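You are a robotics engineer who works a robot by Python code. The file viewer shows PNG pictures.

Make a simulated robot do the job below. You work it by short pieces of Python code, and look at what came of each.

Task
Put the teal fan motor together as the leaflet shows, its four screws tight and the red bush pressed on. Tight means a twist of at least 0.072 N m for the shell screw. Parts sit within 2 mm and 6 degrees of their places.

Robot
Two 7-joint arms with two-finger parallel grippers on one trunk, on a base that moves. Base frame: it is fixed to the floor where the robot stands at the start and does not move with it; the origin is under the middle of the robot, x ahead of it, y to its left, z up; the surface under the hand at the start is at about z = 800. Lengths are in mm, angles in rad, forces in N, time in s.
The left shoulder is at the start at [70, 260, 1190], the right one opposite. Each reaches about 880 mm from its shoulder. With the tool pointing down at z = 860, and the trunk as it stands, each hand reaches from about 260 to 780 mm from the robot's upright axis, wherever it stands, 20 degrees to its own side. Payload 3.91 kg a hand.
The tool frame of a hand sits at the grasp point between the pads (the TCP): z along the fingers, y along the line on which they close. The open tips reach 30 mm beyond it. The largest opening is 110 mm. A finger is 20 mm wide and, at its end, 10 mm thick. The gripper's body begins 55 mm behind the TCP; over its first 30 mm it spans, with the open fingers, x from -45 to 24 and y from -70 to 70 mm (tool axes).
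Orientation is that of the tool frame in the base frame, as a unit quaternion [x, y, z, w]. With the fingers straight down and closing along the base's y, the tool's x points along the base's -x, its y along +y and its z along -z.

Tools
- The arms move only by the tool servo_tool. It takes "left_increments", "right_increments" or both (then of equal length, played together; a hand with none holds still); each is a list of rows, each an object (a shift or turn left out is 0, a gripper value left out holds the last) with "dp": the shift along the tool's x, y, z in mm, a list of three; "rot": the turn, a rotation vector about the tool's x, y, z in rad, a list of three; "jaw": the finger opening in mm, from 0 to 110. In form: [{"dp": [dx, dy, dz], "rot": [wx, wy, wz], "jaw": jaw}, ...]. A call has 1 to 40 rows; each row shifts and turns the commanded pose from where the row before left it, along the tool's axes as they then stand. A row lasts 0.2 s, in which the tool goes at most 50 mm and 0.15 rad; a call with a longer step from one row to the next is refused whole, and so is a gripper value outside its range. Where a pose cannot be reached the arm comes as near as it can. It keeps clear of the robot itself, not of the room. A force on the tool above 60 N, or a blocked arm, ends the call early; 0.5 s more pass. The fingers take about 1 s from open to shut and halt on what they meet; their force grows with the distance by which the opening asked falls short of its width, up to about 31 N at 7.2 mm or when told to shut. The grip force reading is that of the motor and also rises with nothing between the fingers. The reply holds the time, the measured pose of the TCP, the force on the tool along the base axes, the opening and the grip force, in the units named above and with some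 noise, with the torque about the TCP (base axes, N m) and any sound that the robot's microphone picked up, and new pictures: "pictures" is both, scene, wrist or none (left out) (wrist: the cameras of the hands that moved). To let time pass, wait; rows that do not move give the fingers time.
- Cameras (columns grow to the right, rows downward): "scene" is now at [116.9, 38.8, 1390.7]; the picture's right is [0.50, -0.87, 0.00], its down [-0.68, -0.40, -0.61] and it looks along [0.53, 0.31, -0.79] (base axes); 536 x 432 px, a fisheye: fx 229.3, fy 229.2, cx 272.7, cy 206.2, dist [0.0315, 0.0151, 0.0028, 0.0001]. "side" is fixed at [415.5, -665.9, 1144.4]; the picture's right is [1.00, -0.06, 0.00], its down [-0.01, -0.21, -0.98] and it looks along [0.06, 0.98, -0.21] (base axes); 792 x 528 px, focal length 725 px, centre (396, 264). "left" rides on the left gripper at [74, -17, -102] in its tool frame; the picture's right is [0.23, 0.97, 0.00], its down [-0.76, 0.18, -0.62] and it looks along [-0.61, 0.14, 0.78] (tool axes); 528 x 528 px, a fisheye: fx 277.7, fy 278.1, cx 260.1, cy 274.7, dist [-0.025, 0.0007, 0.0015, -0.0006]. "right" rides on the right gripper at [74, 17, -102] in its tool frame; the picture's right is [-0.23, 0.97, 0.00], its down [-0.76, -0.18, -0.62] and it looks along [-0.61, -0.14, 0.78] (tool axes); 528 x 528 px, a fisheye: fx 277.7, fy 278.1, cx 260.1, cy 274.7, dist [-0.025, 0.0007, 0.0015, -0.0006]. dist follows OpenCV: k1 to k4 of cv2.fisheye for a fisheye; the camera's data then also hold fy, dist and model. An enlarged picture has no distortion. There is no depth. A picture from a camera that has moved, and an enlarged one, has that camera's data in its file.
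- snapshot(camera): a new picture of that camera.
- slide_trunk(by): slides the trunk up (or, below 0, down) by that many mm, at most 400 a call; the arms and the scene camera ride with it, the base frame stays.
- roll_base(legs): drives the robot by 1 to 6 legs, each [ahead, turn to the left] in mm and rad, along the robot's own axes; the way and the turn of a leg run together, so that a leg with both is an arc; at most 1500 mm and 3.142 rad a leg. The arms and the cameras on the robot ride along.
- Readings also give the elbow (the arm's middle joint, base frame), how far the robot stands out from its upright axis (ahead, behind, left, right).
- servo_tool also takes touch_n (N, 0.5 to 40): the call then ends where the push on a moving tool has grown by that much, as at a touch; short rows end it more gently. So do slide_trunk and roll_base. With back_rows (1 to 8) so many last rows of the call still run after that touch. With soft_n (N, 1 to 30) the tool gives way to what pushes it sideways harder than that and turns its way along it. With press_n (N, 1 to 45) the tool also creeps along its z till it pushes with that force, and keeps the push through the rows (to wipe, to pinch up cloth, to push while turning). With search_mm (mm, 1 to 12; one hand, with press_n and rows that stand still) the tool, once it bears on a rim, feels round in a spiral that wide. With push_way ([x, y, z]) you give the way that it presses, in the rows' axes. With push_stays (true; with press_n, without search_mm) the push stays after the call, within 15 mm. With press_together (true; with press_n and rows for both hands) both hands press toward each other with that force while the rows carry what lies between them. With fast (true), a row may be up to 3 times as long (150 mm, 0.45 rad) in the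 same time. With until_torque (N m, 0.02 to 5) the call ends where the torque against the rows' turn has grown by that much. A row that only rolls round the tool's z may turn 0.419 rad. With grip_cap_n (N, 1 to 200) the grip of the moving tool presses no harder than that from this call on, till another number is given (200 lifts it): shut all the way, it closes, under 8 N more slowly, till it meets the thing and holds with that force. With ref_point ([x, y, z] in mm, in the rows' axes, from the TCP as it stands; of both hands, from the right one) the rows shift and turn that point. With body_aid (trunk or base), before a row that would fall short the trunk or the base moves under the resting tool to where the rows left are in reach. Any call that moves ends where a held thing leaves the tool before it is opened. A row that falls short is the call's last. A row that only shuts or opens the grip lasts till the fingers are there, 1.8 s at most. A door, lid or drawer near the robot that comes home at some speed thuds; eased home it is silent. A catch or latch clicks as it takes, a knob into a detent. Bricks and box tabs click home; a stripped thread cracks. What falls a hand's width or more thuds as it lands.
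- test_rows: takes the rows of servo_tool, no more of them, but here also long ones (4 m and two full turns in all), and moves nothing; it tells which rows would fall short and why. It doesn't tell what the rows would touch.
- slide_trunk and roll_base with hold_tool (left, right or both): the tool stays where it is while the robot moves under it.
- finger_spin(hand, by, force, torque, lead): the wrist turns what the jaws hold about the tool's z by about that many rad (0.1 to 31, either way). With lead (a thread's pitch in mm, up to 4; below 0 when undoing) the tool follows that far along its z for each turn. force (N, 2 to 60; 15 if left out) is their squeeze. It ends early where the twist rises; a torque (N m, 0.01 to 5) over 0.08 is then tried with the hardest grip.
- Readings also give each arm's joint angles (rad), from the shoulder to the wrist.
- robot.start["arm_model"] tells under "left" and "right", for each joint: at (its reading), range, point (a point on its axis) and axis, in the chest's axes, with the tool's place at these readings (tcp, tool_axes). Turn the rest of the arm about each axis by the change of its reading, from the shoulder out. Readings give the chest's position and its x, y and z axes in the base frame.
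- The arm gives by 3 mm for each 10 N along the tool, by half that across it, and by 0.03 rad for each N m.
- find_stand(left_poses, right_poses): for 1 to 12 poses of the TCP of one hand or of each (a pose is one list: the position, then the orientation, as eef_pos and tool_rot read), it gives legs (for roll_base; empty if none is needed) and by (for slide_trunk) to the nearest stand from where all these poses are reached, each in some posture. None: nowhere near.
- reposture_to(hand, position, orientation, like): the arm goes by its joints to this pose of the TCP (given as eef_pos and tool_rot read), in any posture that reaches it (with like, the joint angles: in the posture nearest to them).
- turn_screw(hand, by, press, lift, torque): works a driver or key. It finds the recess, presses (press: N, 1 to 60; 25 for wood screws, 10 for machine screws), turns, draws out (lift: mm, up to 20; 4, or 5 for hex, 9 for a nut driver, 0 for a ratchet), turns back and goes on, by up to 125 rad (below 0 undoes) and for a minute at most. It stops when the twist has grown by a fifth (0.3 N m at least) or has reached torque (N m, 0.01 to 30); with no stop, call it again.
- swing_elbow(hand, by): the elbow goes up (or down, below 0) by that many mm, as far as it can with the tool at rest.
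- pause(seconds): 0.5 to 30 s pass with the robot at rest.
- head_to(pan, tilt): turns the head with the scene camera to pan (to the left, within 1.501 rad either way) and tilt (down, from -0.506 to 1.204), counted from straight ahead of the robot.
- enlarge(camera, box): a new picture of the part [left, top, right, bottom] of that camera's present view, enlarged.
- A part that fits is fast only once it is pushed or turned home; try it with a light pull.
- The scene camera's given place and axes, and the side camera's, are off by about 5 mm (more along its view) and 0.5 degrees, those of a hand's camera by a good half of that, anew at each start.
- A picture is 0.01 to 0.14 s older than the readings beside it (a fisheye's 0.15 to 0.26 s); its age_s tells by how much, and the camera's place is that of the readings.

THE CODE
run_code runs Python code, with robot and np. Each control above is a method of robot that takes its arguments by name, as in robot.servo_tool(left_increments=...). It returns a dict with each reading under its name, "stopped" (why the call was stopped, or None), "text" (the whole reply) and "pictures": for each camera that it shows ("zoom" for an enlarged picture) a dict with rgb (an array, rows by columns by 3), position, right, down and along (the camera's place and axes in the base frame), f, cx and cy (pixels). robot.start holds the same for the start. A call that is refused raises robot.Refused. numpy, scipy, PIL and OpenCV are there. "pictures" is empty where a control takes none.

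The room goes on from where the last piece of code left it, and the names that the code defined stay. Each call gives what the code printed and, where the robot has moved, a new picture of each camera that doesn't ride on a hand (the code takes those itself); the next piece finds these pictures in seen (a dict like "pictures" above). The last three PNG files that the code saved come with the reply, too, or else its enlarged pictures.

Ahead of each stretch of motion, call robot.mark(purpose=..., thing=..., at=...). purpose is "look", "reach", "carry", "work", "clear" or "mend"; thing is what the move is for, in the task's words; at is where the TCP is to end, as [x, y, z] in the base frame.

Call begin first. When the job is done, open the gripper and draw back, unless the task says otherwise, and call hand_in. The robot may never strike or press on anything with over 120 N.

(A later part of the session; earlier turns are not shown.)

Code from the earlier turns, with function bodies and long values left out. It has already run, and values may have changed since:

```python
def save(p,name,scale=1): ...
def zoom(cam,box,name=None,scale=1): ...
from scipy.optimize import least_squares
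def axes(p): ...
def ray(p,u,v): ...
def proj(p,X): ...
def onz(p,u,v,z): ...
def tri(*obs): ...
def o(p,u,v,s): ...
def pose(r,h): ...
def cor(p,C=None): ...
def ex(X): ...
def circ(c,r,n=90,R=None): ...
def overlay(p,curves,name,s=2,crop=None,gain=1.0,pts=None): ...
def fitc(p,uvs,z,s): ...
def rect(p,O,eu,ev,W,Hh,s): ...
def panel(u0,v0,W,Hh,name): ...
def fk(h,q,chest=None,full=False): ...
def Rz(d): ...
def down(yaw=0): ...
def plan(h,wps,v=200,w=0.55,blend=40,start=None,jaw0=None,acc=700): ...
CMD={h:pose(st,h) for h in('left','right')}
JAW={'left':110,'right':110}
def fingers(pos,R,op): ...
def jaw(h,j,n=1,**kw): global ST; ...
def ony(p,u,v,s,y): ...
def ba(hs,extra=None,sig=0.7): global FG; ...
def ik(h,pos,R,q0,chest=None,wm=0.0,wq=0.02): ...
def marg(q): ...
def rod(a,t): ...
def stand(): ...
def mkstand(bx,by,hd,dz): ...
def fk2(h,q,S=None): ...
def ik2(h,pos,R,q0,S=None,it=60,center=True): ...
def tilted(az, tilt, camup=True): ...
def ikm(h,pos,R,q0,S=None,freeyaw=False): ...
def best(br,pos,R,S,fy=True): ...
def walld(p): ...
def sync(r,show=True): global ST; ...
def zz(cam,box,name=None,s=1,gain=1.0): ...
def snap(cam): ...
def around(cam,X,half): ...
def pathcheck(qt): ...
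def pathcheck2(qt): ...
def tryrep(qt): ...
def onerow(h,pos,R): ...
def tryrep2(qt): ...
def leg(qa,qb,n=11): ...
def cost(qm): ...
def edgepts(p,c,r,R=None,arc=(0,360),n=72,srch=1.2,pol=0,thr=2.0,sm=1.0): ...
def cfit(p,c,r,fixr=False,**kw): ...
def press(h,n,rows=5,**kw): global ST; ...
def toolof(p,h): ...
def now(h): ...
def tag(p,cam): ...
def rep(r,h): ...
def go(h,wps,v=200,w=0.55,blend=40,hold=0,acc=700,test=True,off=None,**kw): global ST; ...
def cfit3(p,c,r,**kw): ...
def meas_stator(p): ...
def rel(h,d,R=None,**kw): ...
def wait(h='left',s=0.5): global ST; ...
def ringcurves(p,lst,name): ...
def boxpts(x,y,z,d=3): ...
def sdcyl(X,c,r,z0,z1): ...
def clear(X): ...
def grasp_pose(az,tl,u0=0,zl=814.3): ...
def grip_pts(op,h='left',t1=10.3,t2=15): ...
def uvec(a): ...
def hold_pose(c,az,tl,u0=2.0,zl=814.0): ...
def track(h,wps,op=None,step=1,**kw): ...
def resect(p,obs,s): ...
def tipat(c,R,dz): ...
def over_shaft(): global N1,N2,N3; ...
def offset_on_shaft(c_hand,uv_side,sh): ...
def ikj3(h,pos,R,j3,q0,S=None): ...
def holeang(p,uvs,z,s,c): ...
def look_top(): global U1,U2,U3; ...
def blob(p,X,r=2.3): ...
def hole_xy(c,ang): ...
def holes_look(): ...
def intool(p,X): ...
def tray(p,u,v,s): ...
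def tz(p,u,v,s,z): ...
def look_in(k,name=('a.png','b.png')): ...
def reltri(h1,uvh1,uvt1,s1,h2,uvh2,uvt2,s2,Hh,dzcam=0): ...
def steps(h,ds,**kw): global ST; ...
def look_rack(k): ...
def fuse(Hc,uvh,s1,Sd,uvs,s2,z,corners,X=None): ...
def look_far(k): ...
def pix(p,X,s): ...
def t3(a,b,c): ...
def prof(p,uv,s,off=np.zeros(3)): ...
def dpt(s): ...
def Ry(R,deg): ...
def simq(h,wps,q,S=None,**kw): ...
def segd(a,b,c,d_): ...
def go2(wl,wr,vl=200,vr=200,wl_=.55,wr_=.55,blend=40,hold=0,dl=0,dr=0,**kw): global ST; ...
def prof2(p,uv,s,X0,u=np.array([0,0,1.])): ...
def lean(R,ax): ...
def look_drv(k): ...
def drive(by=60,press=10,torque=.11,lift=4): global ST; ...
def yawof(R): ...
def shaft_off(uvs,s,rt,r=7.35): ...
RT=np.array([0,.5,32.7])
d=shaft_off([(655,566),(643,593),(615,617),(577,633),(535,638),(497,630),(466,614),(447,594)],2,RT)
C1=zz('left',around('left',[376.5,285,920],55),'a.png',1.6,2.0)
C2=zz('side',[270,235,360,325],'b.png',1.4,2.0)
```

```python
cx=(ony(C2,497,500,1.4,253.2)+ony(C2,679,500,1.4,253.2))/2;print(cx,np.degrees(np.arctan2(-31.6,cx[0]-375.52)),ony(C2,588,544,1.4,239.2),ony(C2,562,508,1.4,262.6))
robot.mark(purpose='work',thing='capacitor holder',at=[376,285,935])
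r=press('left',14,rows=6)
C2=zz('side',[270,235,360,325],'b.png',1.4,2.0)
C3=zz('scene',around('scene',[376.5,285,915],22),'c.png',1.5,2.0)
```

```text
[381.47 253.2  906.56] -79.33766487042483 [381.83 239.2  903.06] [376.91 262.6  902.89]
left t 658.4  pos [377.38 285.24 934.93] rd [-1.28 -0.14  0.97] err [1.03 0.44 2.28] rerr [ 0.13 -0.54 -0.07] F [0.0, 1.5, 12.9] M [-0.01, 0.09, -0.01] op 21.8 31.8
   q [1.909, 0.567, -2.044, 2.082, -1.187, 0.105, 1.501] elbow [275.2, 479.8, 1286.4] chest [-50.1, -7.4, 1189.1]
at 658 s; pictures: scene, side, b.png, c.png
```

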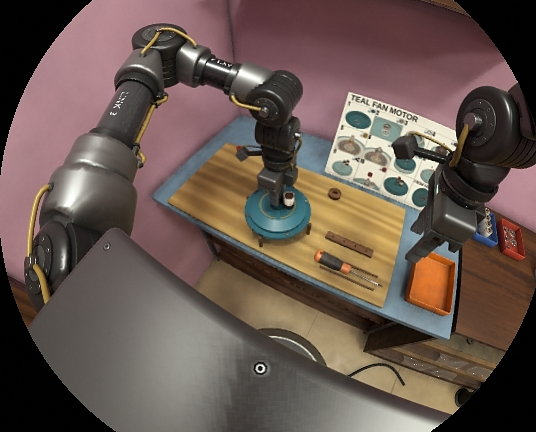

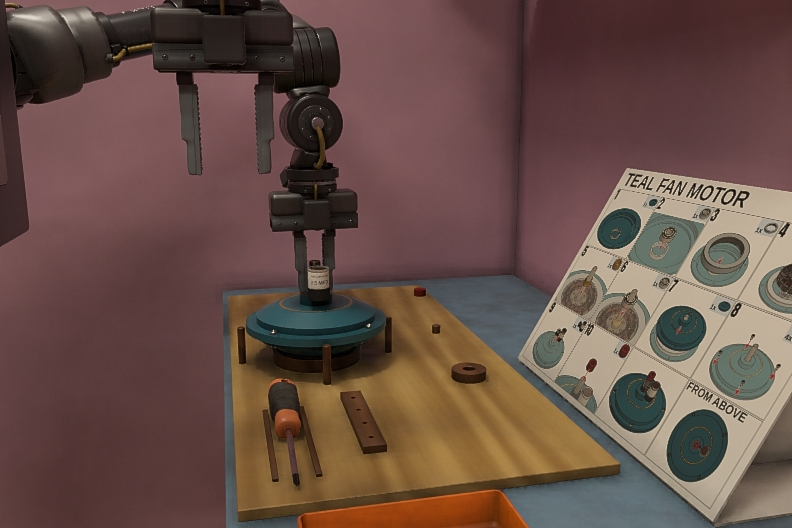

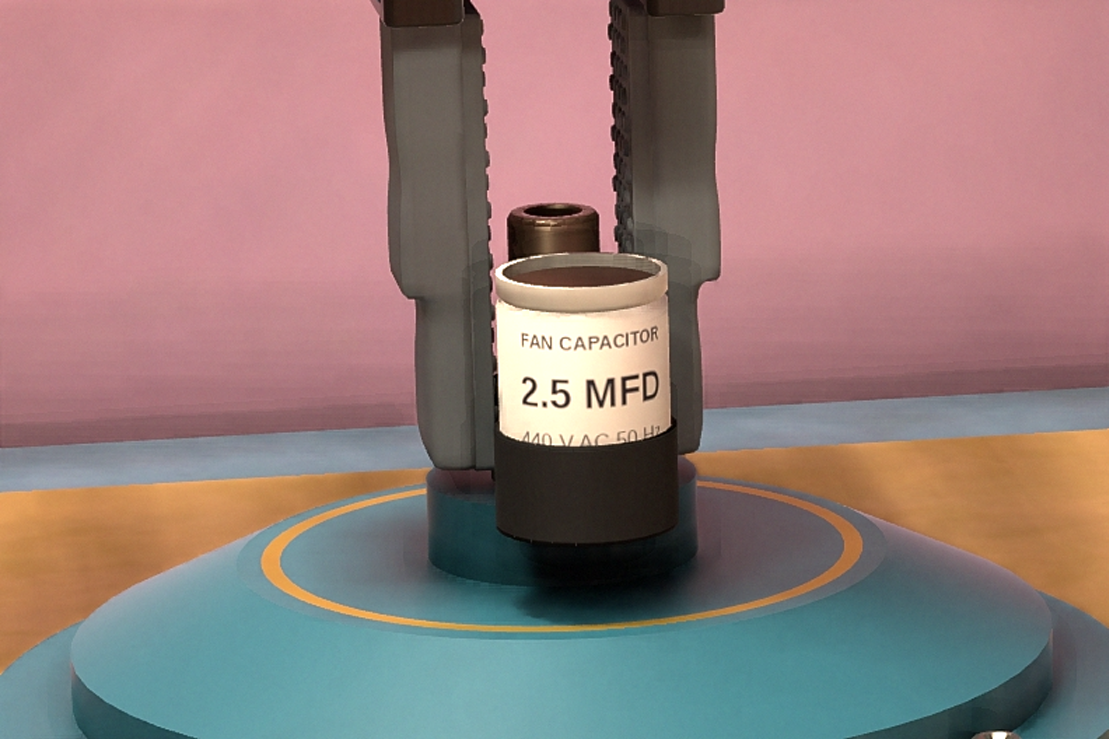

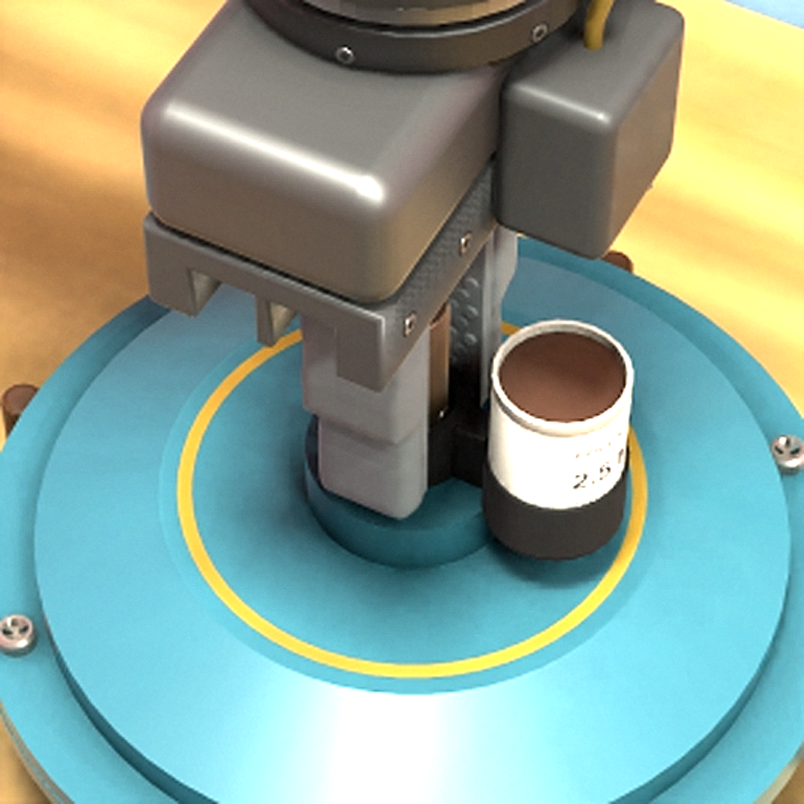

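```python
robot.mark(purpose='clear',thing='capacitor holder',at=[377,285,1000])
r=robot.servo_tool(left_increments=[{'dp':[0,0,-3.2]},{'jaw':34}]+[{'dp':[0,0,-z]} for z in (6,15,22,15,7)]);ST=r;JAW['left']=34;rep(r,'left')
C2=zz('side',[270,235,360,325],'b.png',1.2,2.0)
robot.mark(purpose='reach',thing='red bush',at=[551,610,845])
r=robot.roll_base(legs=[[55,0]]);sync(r)
RBU=down(-81);CMD['left']=now('left');TB=np.array([552,611,868.])
wps=[([520,540,985],RBU),(TB+[0,0,45],None,36),(TB,None)]
rows,_,_=plan('left',wps);print(robot.test_rows(left_increments=rows+[{'dp':[0,0,25]}])['text'])
```

```text
left t 660.3  pos [376.2  285.12 999.46] rd [ 0.8  -2.22  0.84] err [ 0.1   0.02 63.56] rerr [ 0.13 -0.4  -0.09] F [0.4, 0.8, 0.7] M [-0.03, 0.04, -0.01] op 34.2 0.0
   q [2.033, 0.581, -1.972, 2.105, -1.258, 0.251, 1.518] elbow [258.6, 482.6, 1326.3] chest [-48.0, -7.0, 1189.0]
left t 662.0  pos [427.75 291.5  999.95] rd [-1.05 -0.5   0.65] err [ 1.05  0.5  -0.65] rerr [-0.03  0.04 -0.01] F [-0.2, 0.4, 0.1] M [0.01, -0.07, -0.01] op 34.2 0.0
   q [2.032, 0.579, -1.974, 2.103, -1.258, 0.253, 1.517] elbow [311.3, 491.3, 1327.3] chest [1.2, 1.1, 1189.5]
[6.2, -0.0, 0.14] [515.0, 284.0, 519.0, 383.0]
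every row is in reach
at 662 s; pictures: scene, side, b.png
```

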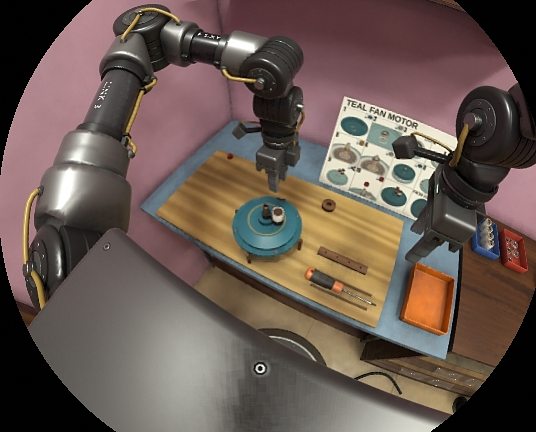

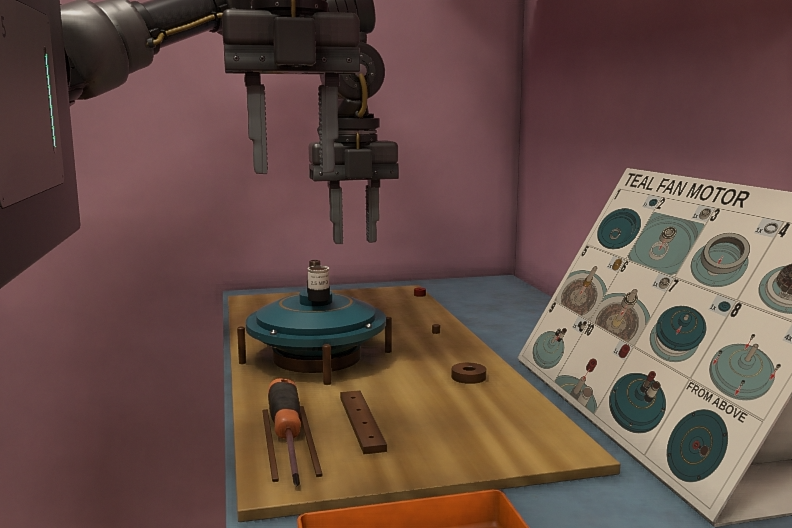

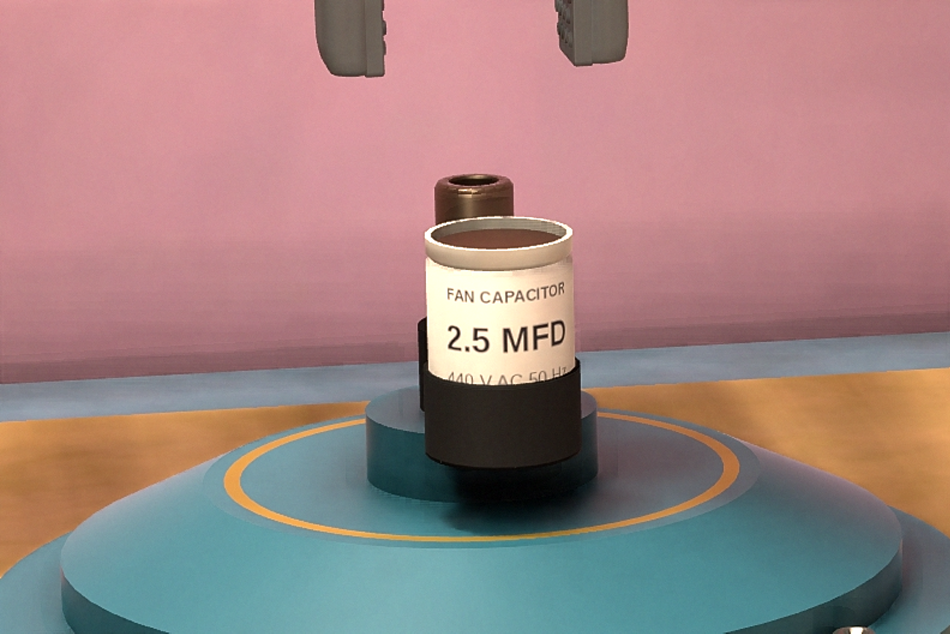

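```python
q,mm_,e=simq('left',wps,np.array(ST['left_joint angles']));print(q,mm_,e,walld(fk2('left',q)[2][3]))
assert walld(fk2('left',q)[2][3])>85
go('left',wps,v=190,blend=35,hold=2)
B1=zz('left',around('left',[551.5,610.5,824],55),'a.png',2,1.8)
B2=zz('side',[385,255,455,305],'b.png',1.4,2.0)
```

```text
[ 1.61  0.57 -2.26  0.61 -1.17  0.56  0.16] (np.float64(0.2304557995389731), np.int64(5), np.float64(0.010819623647464548)) 0.019638267023143103 260.55302737572873
left t 665.1  pos [552.32 612.68 866.77] rd [-0.02 -0.48  0.03] err [ 0.32  1.68 -1.23] rerr [ 0.05 -0.07 -0.21] F [-0.2, -0.1, -0.2] M [0.0, 0.01, 0.0] op 35.9 0.0
   q [1.632, 0.597, -2.295, 0.677, -1.133, 0.553, 0.208] elbow [333.7, 502.0, 1189.6] chest [3.6, 0.4, 1189.4]
at 665 s; pictures: scene, side, a.png, b.png
```

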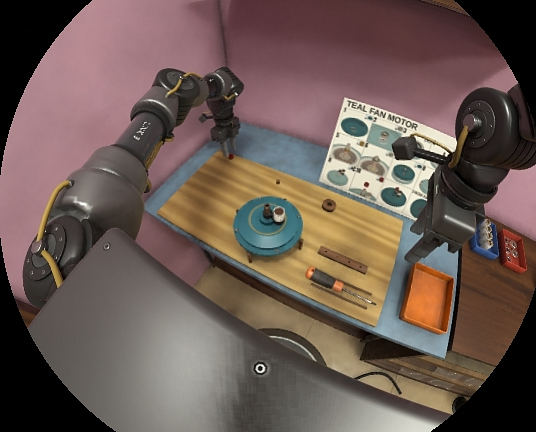

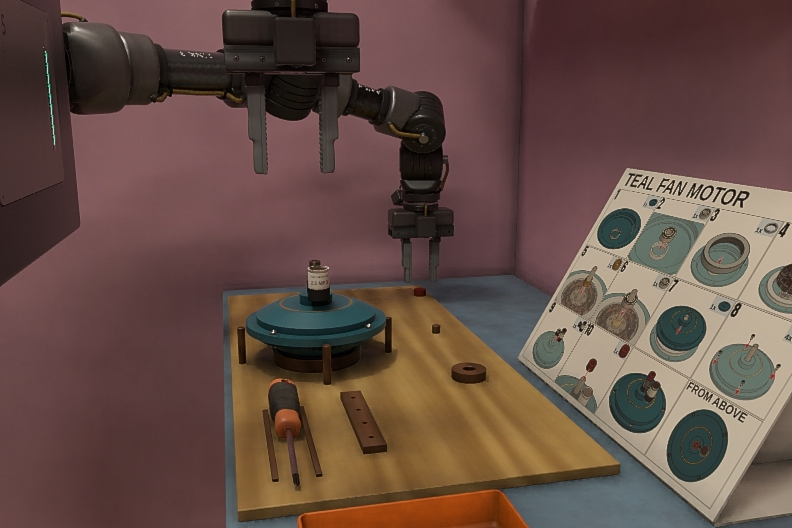

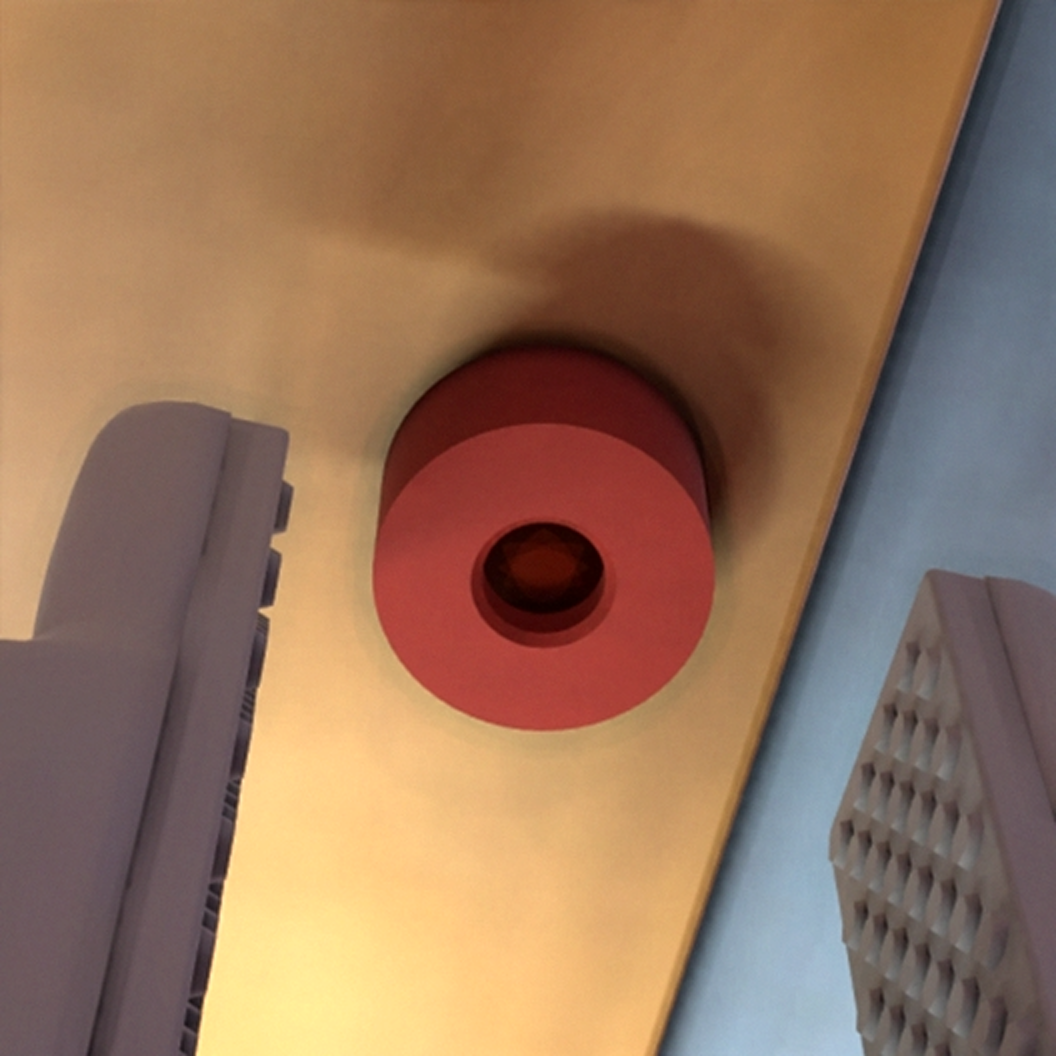

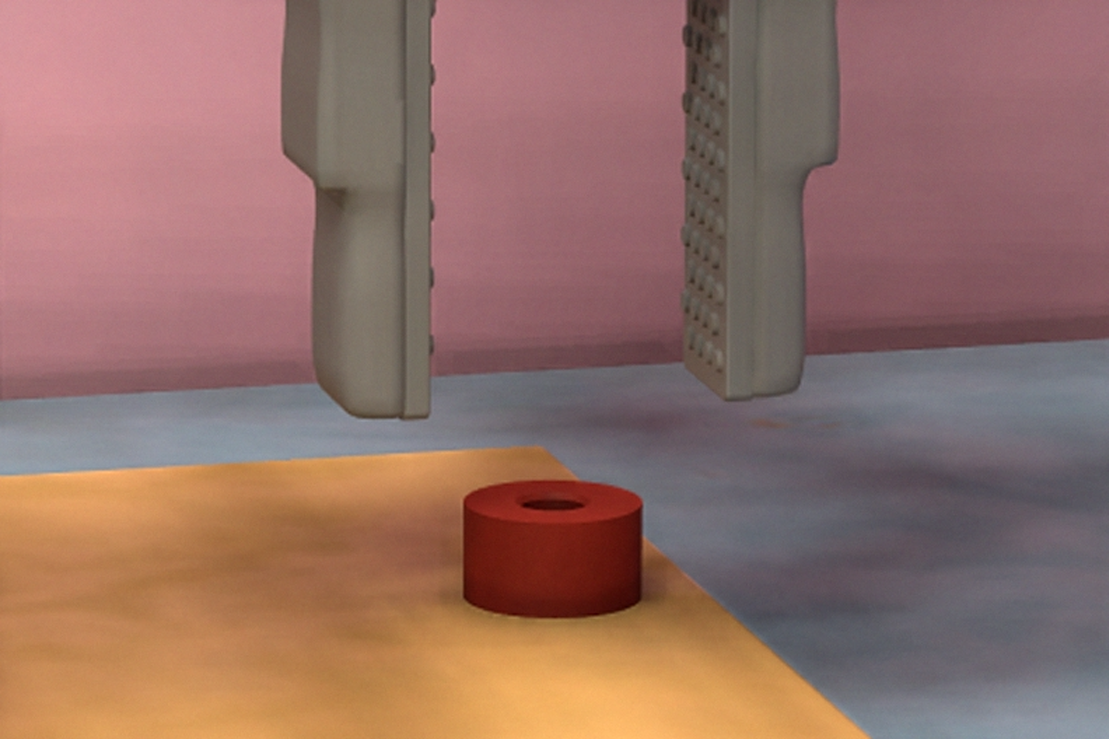

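```python
print(cfit(B1,[551.8,611,824.3],11))
t=fuse(B1,(544,580),2,B2,(552,501),1.4,824.3,[((-10.3,-18,28.2),(429,416)),((-10.3,19,28.2),(727,400))])
assert abs(t[0])<5 and abs(t[1])<5 and 38<t[2]<46
d=RBU@(t-[0,.5,19.6]);p=now('left')[0]
go('left',[(p+[d[0],d[1],-10],None),(p+d,None)],v=90,blend=5)
jaw('left',0,2)
B1=zz('left',around('left',[551.5,610.5,824],55),'a.png',1.6,1.8)
B2=zz('side',[385,255,455,305],'b.png',1.2,2.0)
```

```text
(array([552.32, 609.63, 824.3 ]), 11.11, 72, 0.01)
X [550.89 609.55 824.3 ] hand off [-1.18 -0.68 -0.69] res 0.37 in tool [-2.42 -0.68 41.78]
left t 665.8  pos [550.79 609.11 845.13] rd [-0.49 -0.41  0.07] err [-0.75 -0.99  0.54] rerr [ 0.15 -0.02 -0.08] F [0.8, -0.6, -0.8] M [-0.02, 0.0, -0.02] op 35.9 0.0
   q [1.59, 0.599, -2.272, 0.682, -1.103, 0.525, 0.225] elbow [335.9, 504.1, 1175.5] chest [3.6, 0.9, 1189.4]
left t 666.8  pos [550.88 609.2  845.14] rd [-0.48 -0.4   0.06] err [-0.65 -0.91  0.55] rerr [ 0.14 -0.02 -0.08] F [-0.3, 0.6, 0.6] M [0.01, 0.01, -0.02] op 20.8 30.8
   q [1.59, 0.597, -2.274, 0.679, -1.101, 0.529, 0.225] elbow [335.9, 504.1, 1175.5] chest [3.5, 0.7, 1189.4]
at 667 s; pictures: scene, side, a.png, b.png
```

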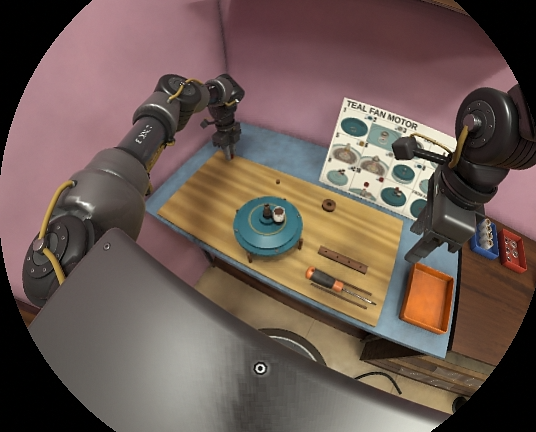

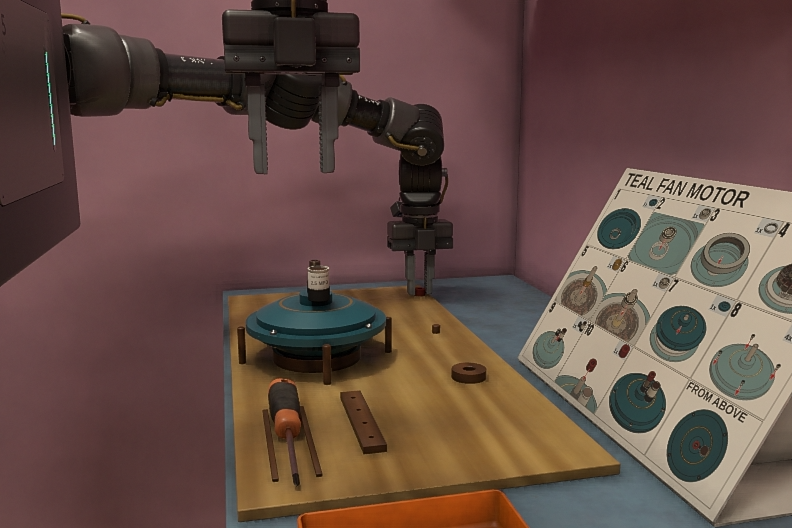

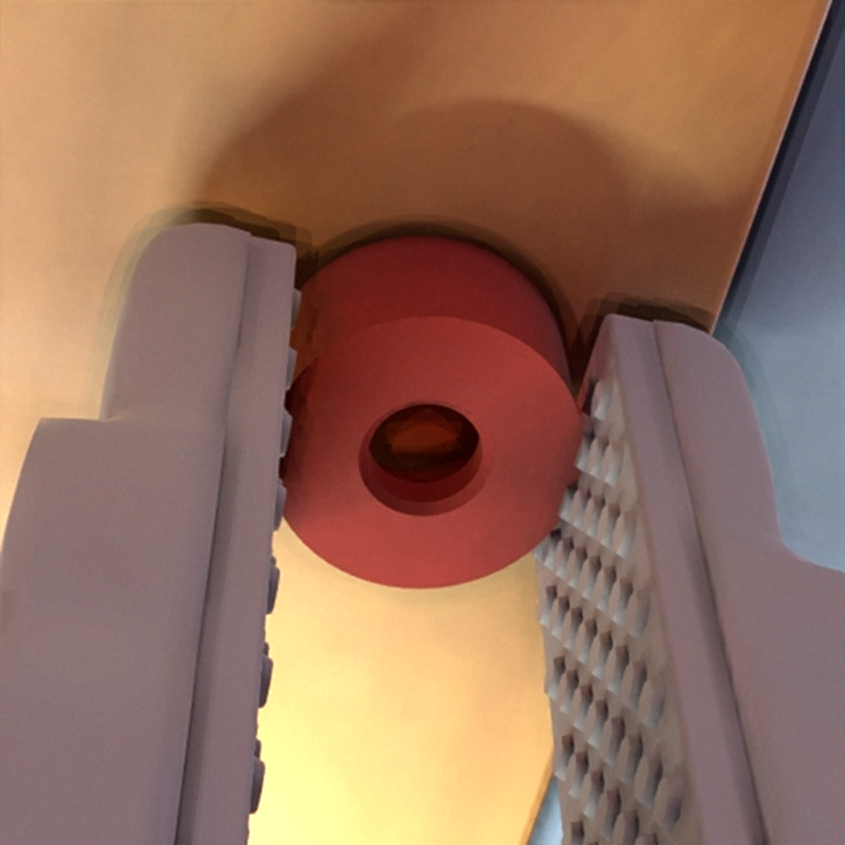

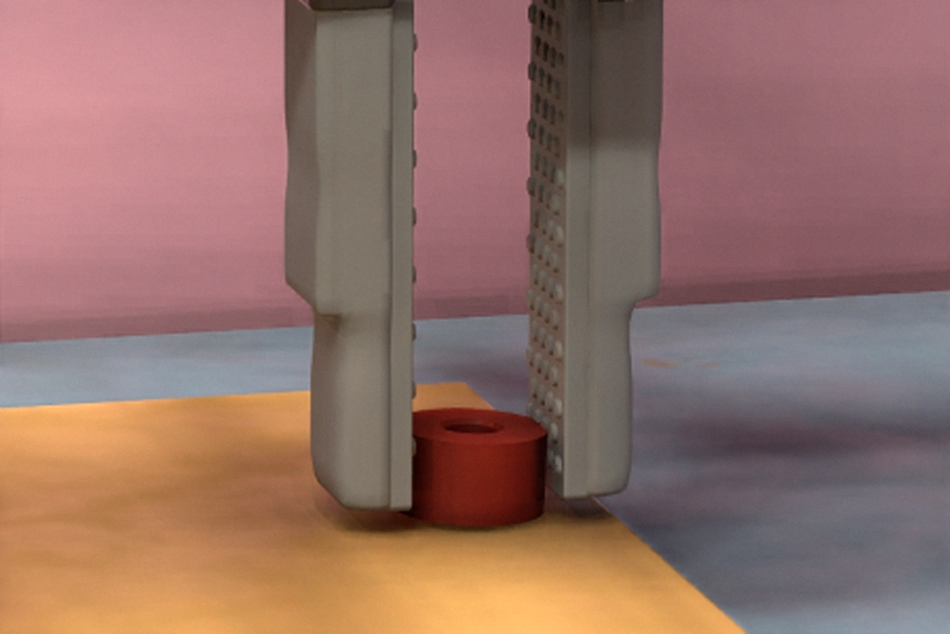

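```python
t=fuse(B1,(428,457),1.6,B2,(469,426),1.2,824.3,[((-10.3,-10.5,28.2),(411,509)),((-10.3,11.5,28.2),(566,497))])
p,R=B1['tool'];cb=cfit(B1,p+R@t,11.05,fixr=True);BT=intool(B1,cb[0]);print(cb,BT)
T=np.array([377.0,286.2,984.5])-RBU@[BT[0],BT[1],0]
robot.mark(purpose='carry',thing='red bush',at=[T[0],T[1],970])
p=now('left')[0]
go('left',[(p+[0,0,70],None),([470,450,1008],None),(T+[0,0,24],None),(T,None)],v=190,blend=30,hold=2)
def look_bush():
    return zz('left',around('left',[376.5,285,948],50),'a.png',2,2.0),zz('side',[285,232,345,282],'b.png',1.4,2.0),zz('scene',around('scene',[376.5,285,945],16),'c.png',1.6,2.0)
B1,B2,B3=look_bush()
```

```text
X [550.51 611.58 824.3 ] hand off [-0.84  1.11 -1.21] res 0.51 in tool [ 1.14  0.64 19.63]
(array([551.23, 610.22, 825.51]), 11.05, 67, 0.11) [ 0.91  0.49 19.63]
left t 670.5  pos [378.95 285.04 982.76] rd [-0.65 -1.44  0.64] err [ 2.29 -0.19 -1.74] rerr [-0.1   0.13 -0.14] F [0.4, -0.6, 0.8] M [0.0, -0.02, 0.03] op 20.8 30.7
   q [2.066, 0.592, -2.046, 2.307, -1.162, 0.183, 1.674] elbow [308.4, 493.5, 1332.9] chest [3.3, 0.1, 1189.2]
at 671 s; pictures: scene, side, a.png, b.png, c.png
```

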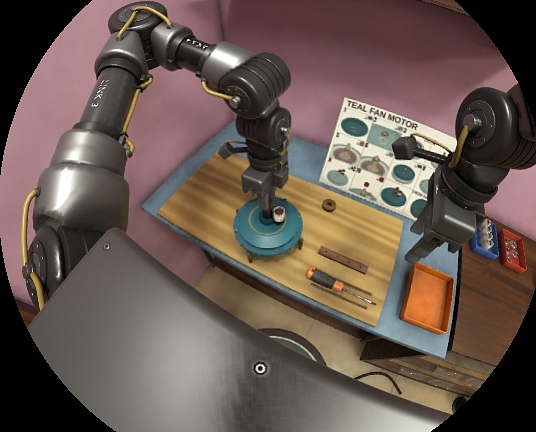

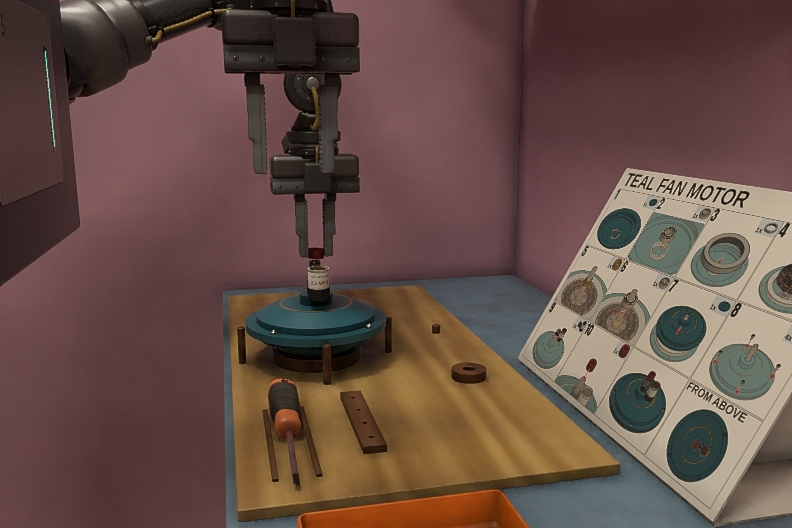

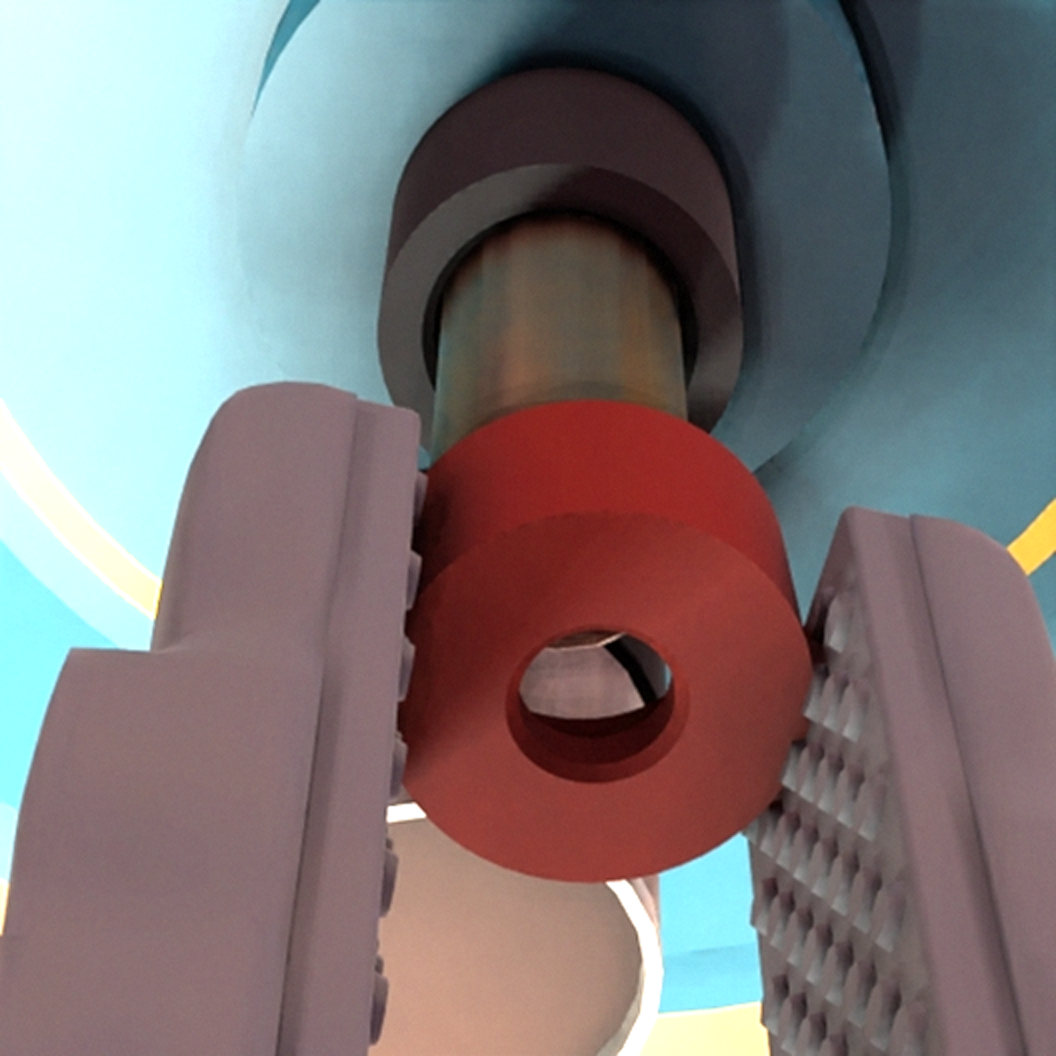

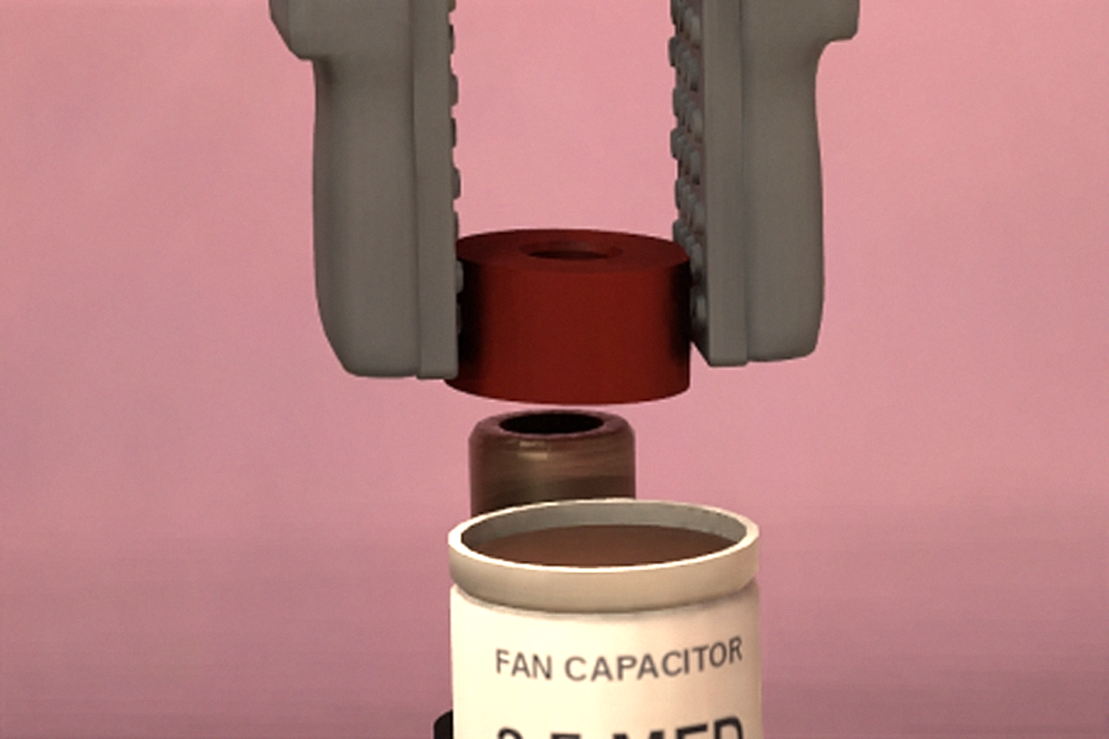

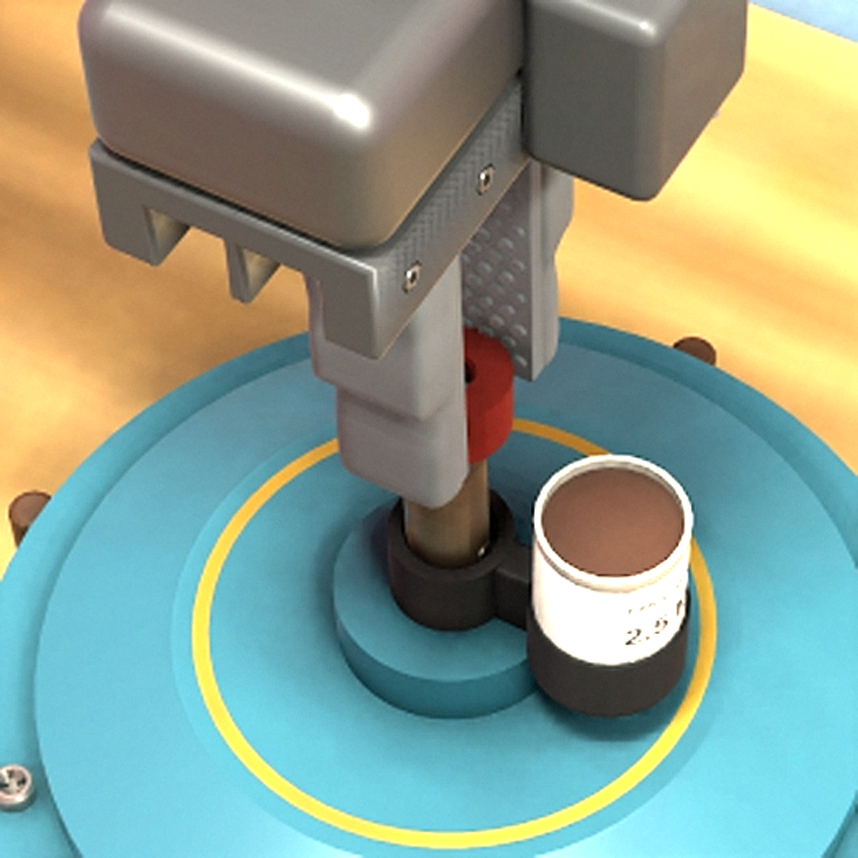

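```python
C1=B1;BB=np.array([BT[0],BT[1],31.6])
d=shaft_off([(545,646),(570,649),(603,643),(623,633)],2,BB)
p,R=B1['tool'];print(p+R@BB)
print(cfit(B1,[377.3,286,919],11.5,fixr=True))
for uv in [(440,330),(435,440),(683,330),(688,415)]: print(prof2(B1,uv,2,p+R@BB))
print(ony(B2,568,249,1.4,284.6),ony(B2,551,423,1.4,284.6))
```

```text
[377.44 286.08] [-0.08  0.08  0.06 -0.07] [-1.79  0.12  0.  ]
[379.22 285.96 951.15]
(array([377.68, 285.27, 919.  ]), 11.5, 56, 0.08)
(-31.6, 9.3, array([-0.96, -0.28]))
(-16.2, 9.1, array([-0.96, -0.29]))
(-32.1, -6.2, array([-0.88, -0.48]))
(-19.9, -6.1, array([-0.88, -0.48]))
[377.52 284.6  963.09] [375.62 284.6  947.12]
at 671 s; pictures: none, as the robot has not moved
```

```python
rel('left',[-1.8,-.1,-2.6],v=30,hold=3)
B1,B2,B3=look_bush()
```

```text
left t 671.4  pos [377.78 284.16 981.33] rd [-0.88  0.24 -0.13] err [ 0.64 -0.78  1.18] rerr [-0.18  0.17 -0.21] F [-0.1, 0.8, -0.1] M [0.03, -0.03, 0.0] op 20.8 30.6
   q [2.059, 0.59, -2.047, 2.309, -1.161, 0.176, 1.677] elbow [306.7, 496.8, 1333.2] chest [3.4, 0.7, 1189.1]
at 671 s; pictures: scene, side, a.png, b.png, c.png
```

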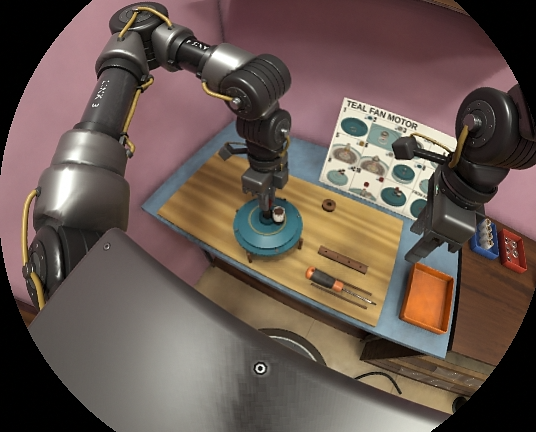

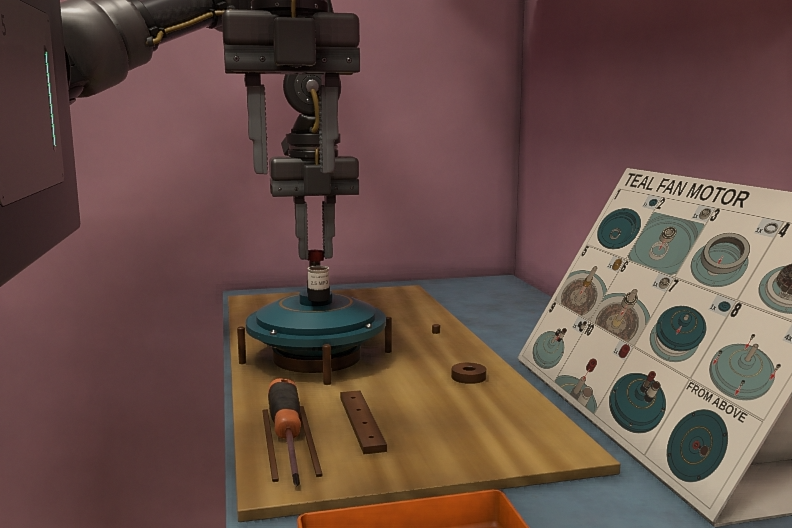

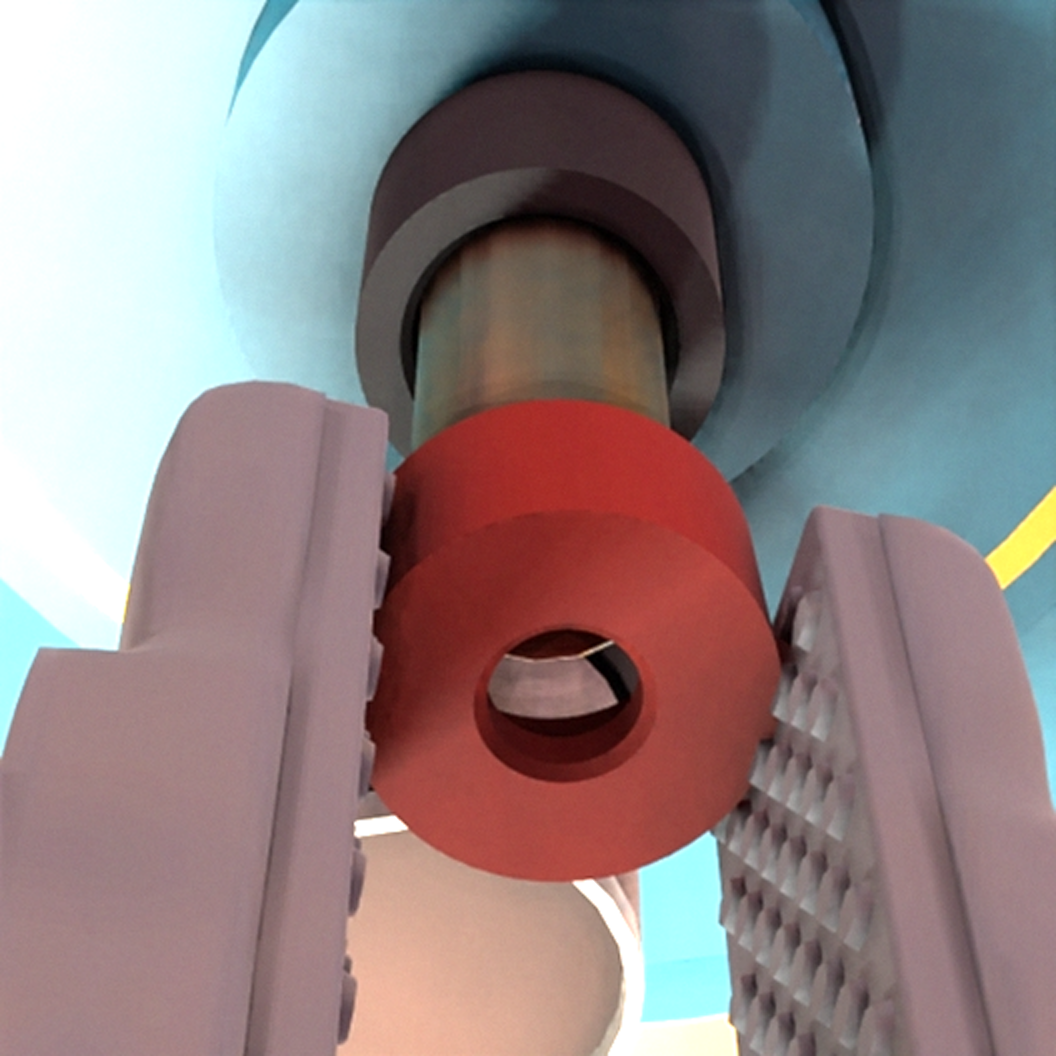

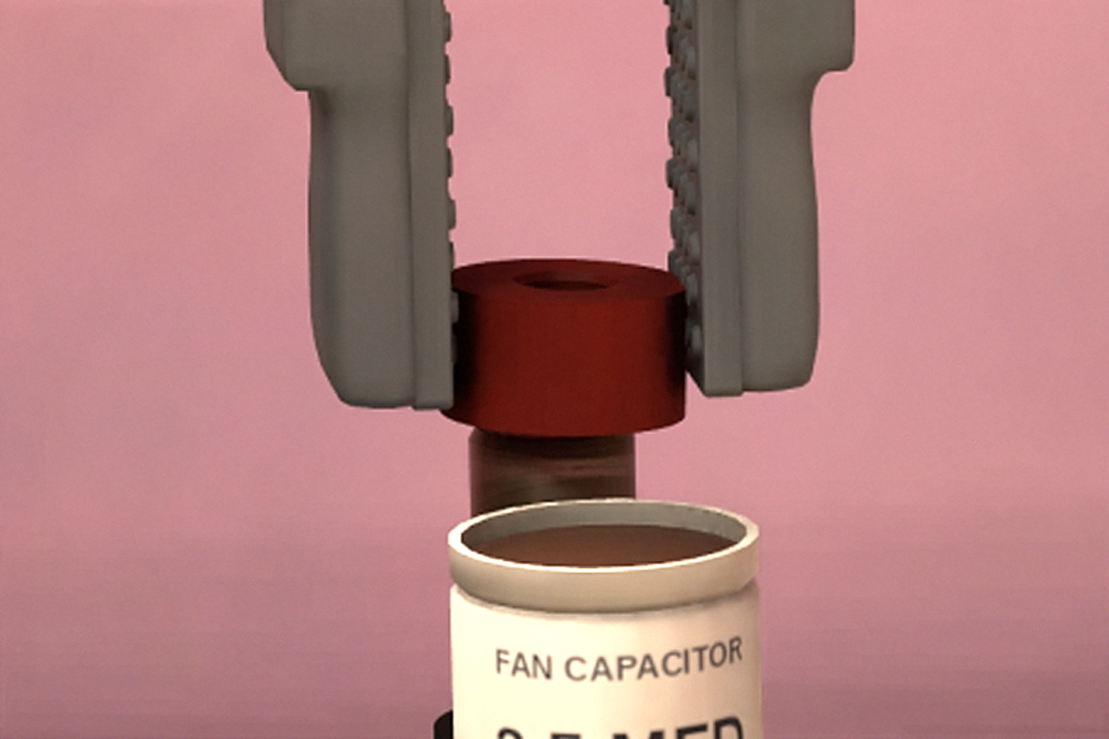

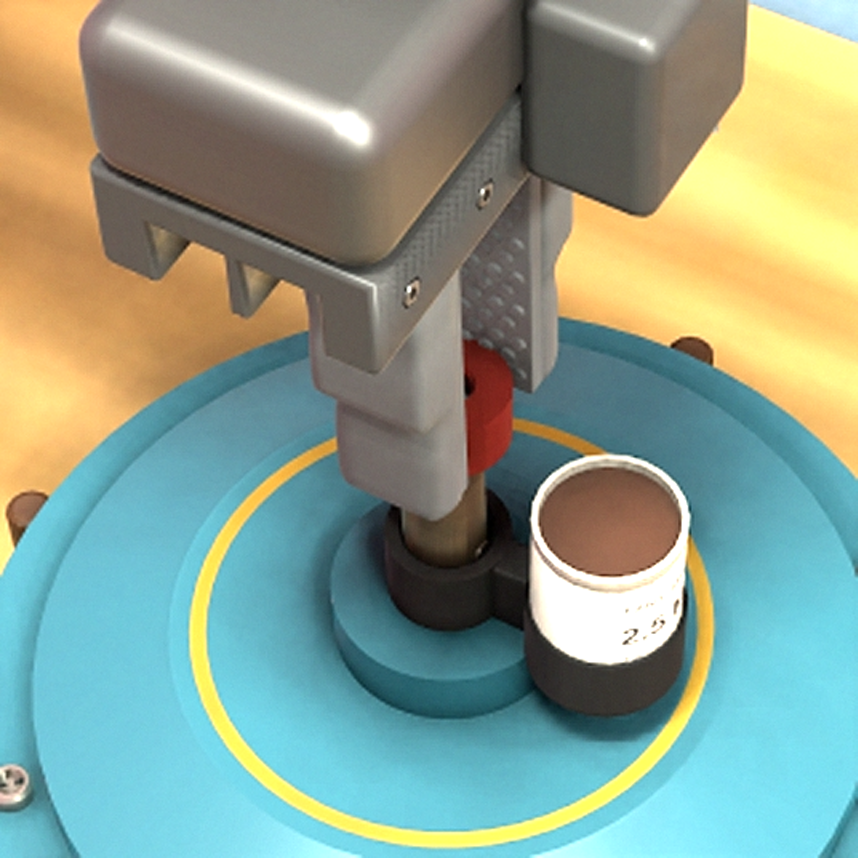

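```python
def bush_off(uvs,top_uv):
    p,R=B1['tool'];S_=ony(B2,*top_uv,1.4,284.6);zb=(p+R@BT)[2]
    dz=zb-S_[2]
    E=np.array([onz(*o(cor(B1),*uv,2),946.3+dz) for uv in uvs])
    s_=least_squares(lambda x:np.hypot(*(E[:,:2]-x).T)-7.35,[377,286]);d=s_.x-(p+R@BB)[:2]
    print('hand',d,s_.fun.round(2),'side dx',375.62-S_[0],'gap',S_[2]-12-947.1,'dz',dz);return d
d=bush_off([(505,656),(540,660),(581,656),(611,642)],(564,280))
```

```text
hand [-1.51  1.11] [-0.   -0.03  0.07 -0.04] side dx -1.4784049356679247 gap 1.1548445157361584 dz 1.4478573922114037
at 671 s; pictures: none, as the robot has not moved
```

```python
steps('left',[[-1.4,.7,0],[0,0,0],[0,0,0],[0,0,0]])
B1,B2,B3=look_bush()
```

```text
left t 672.3  pos [375.59 284.16 981.72] rd [ 0.21  0.44 -0.12] err [-0.79 -0.7   0.39] rerr [-0.16  0.15 -0.07] F [0.3, -0.1, 0.4] M [0.01, 0.01, 0.01] op 20.8 31.3
   q [2.063, 0.593, -2.046, 2.316, -1.162, 0.176, 1.679] elbow [305.1, 497.9, 1332.3] chest [3.6, 0.5, 1189.1]
at 672 s; pictures: scene, side, a.png, b.png, c.png
```

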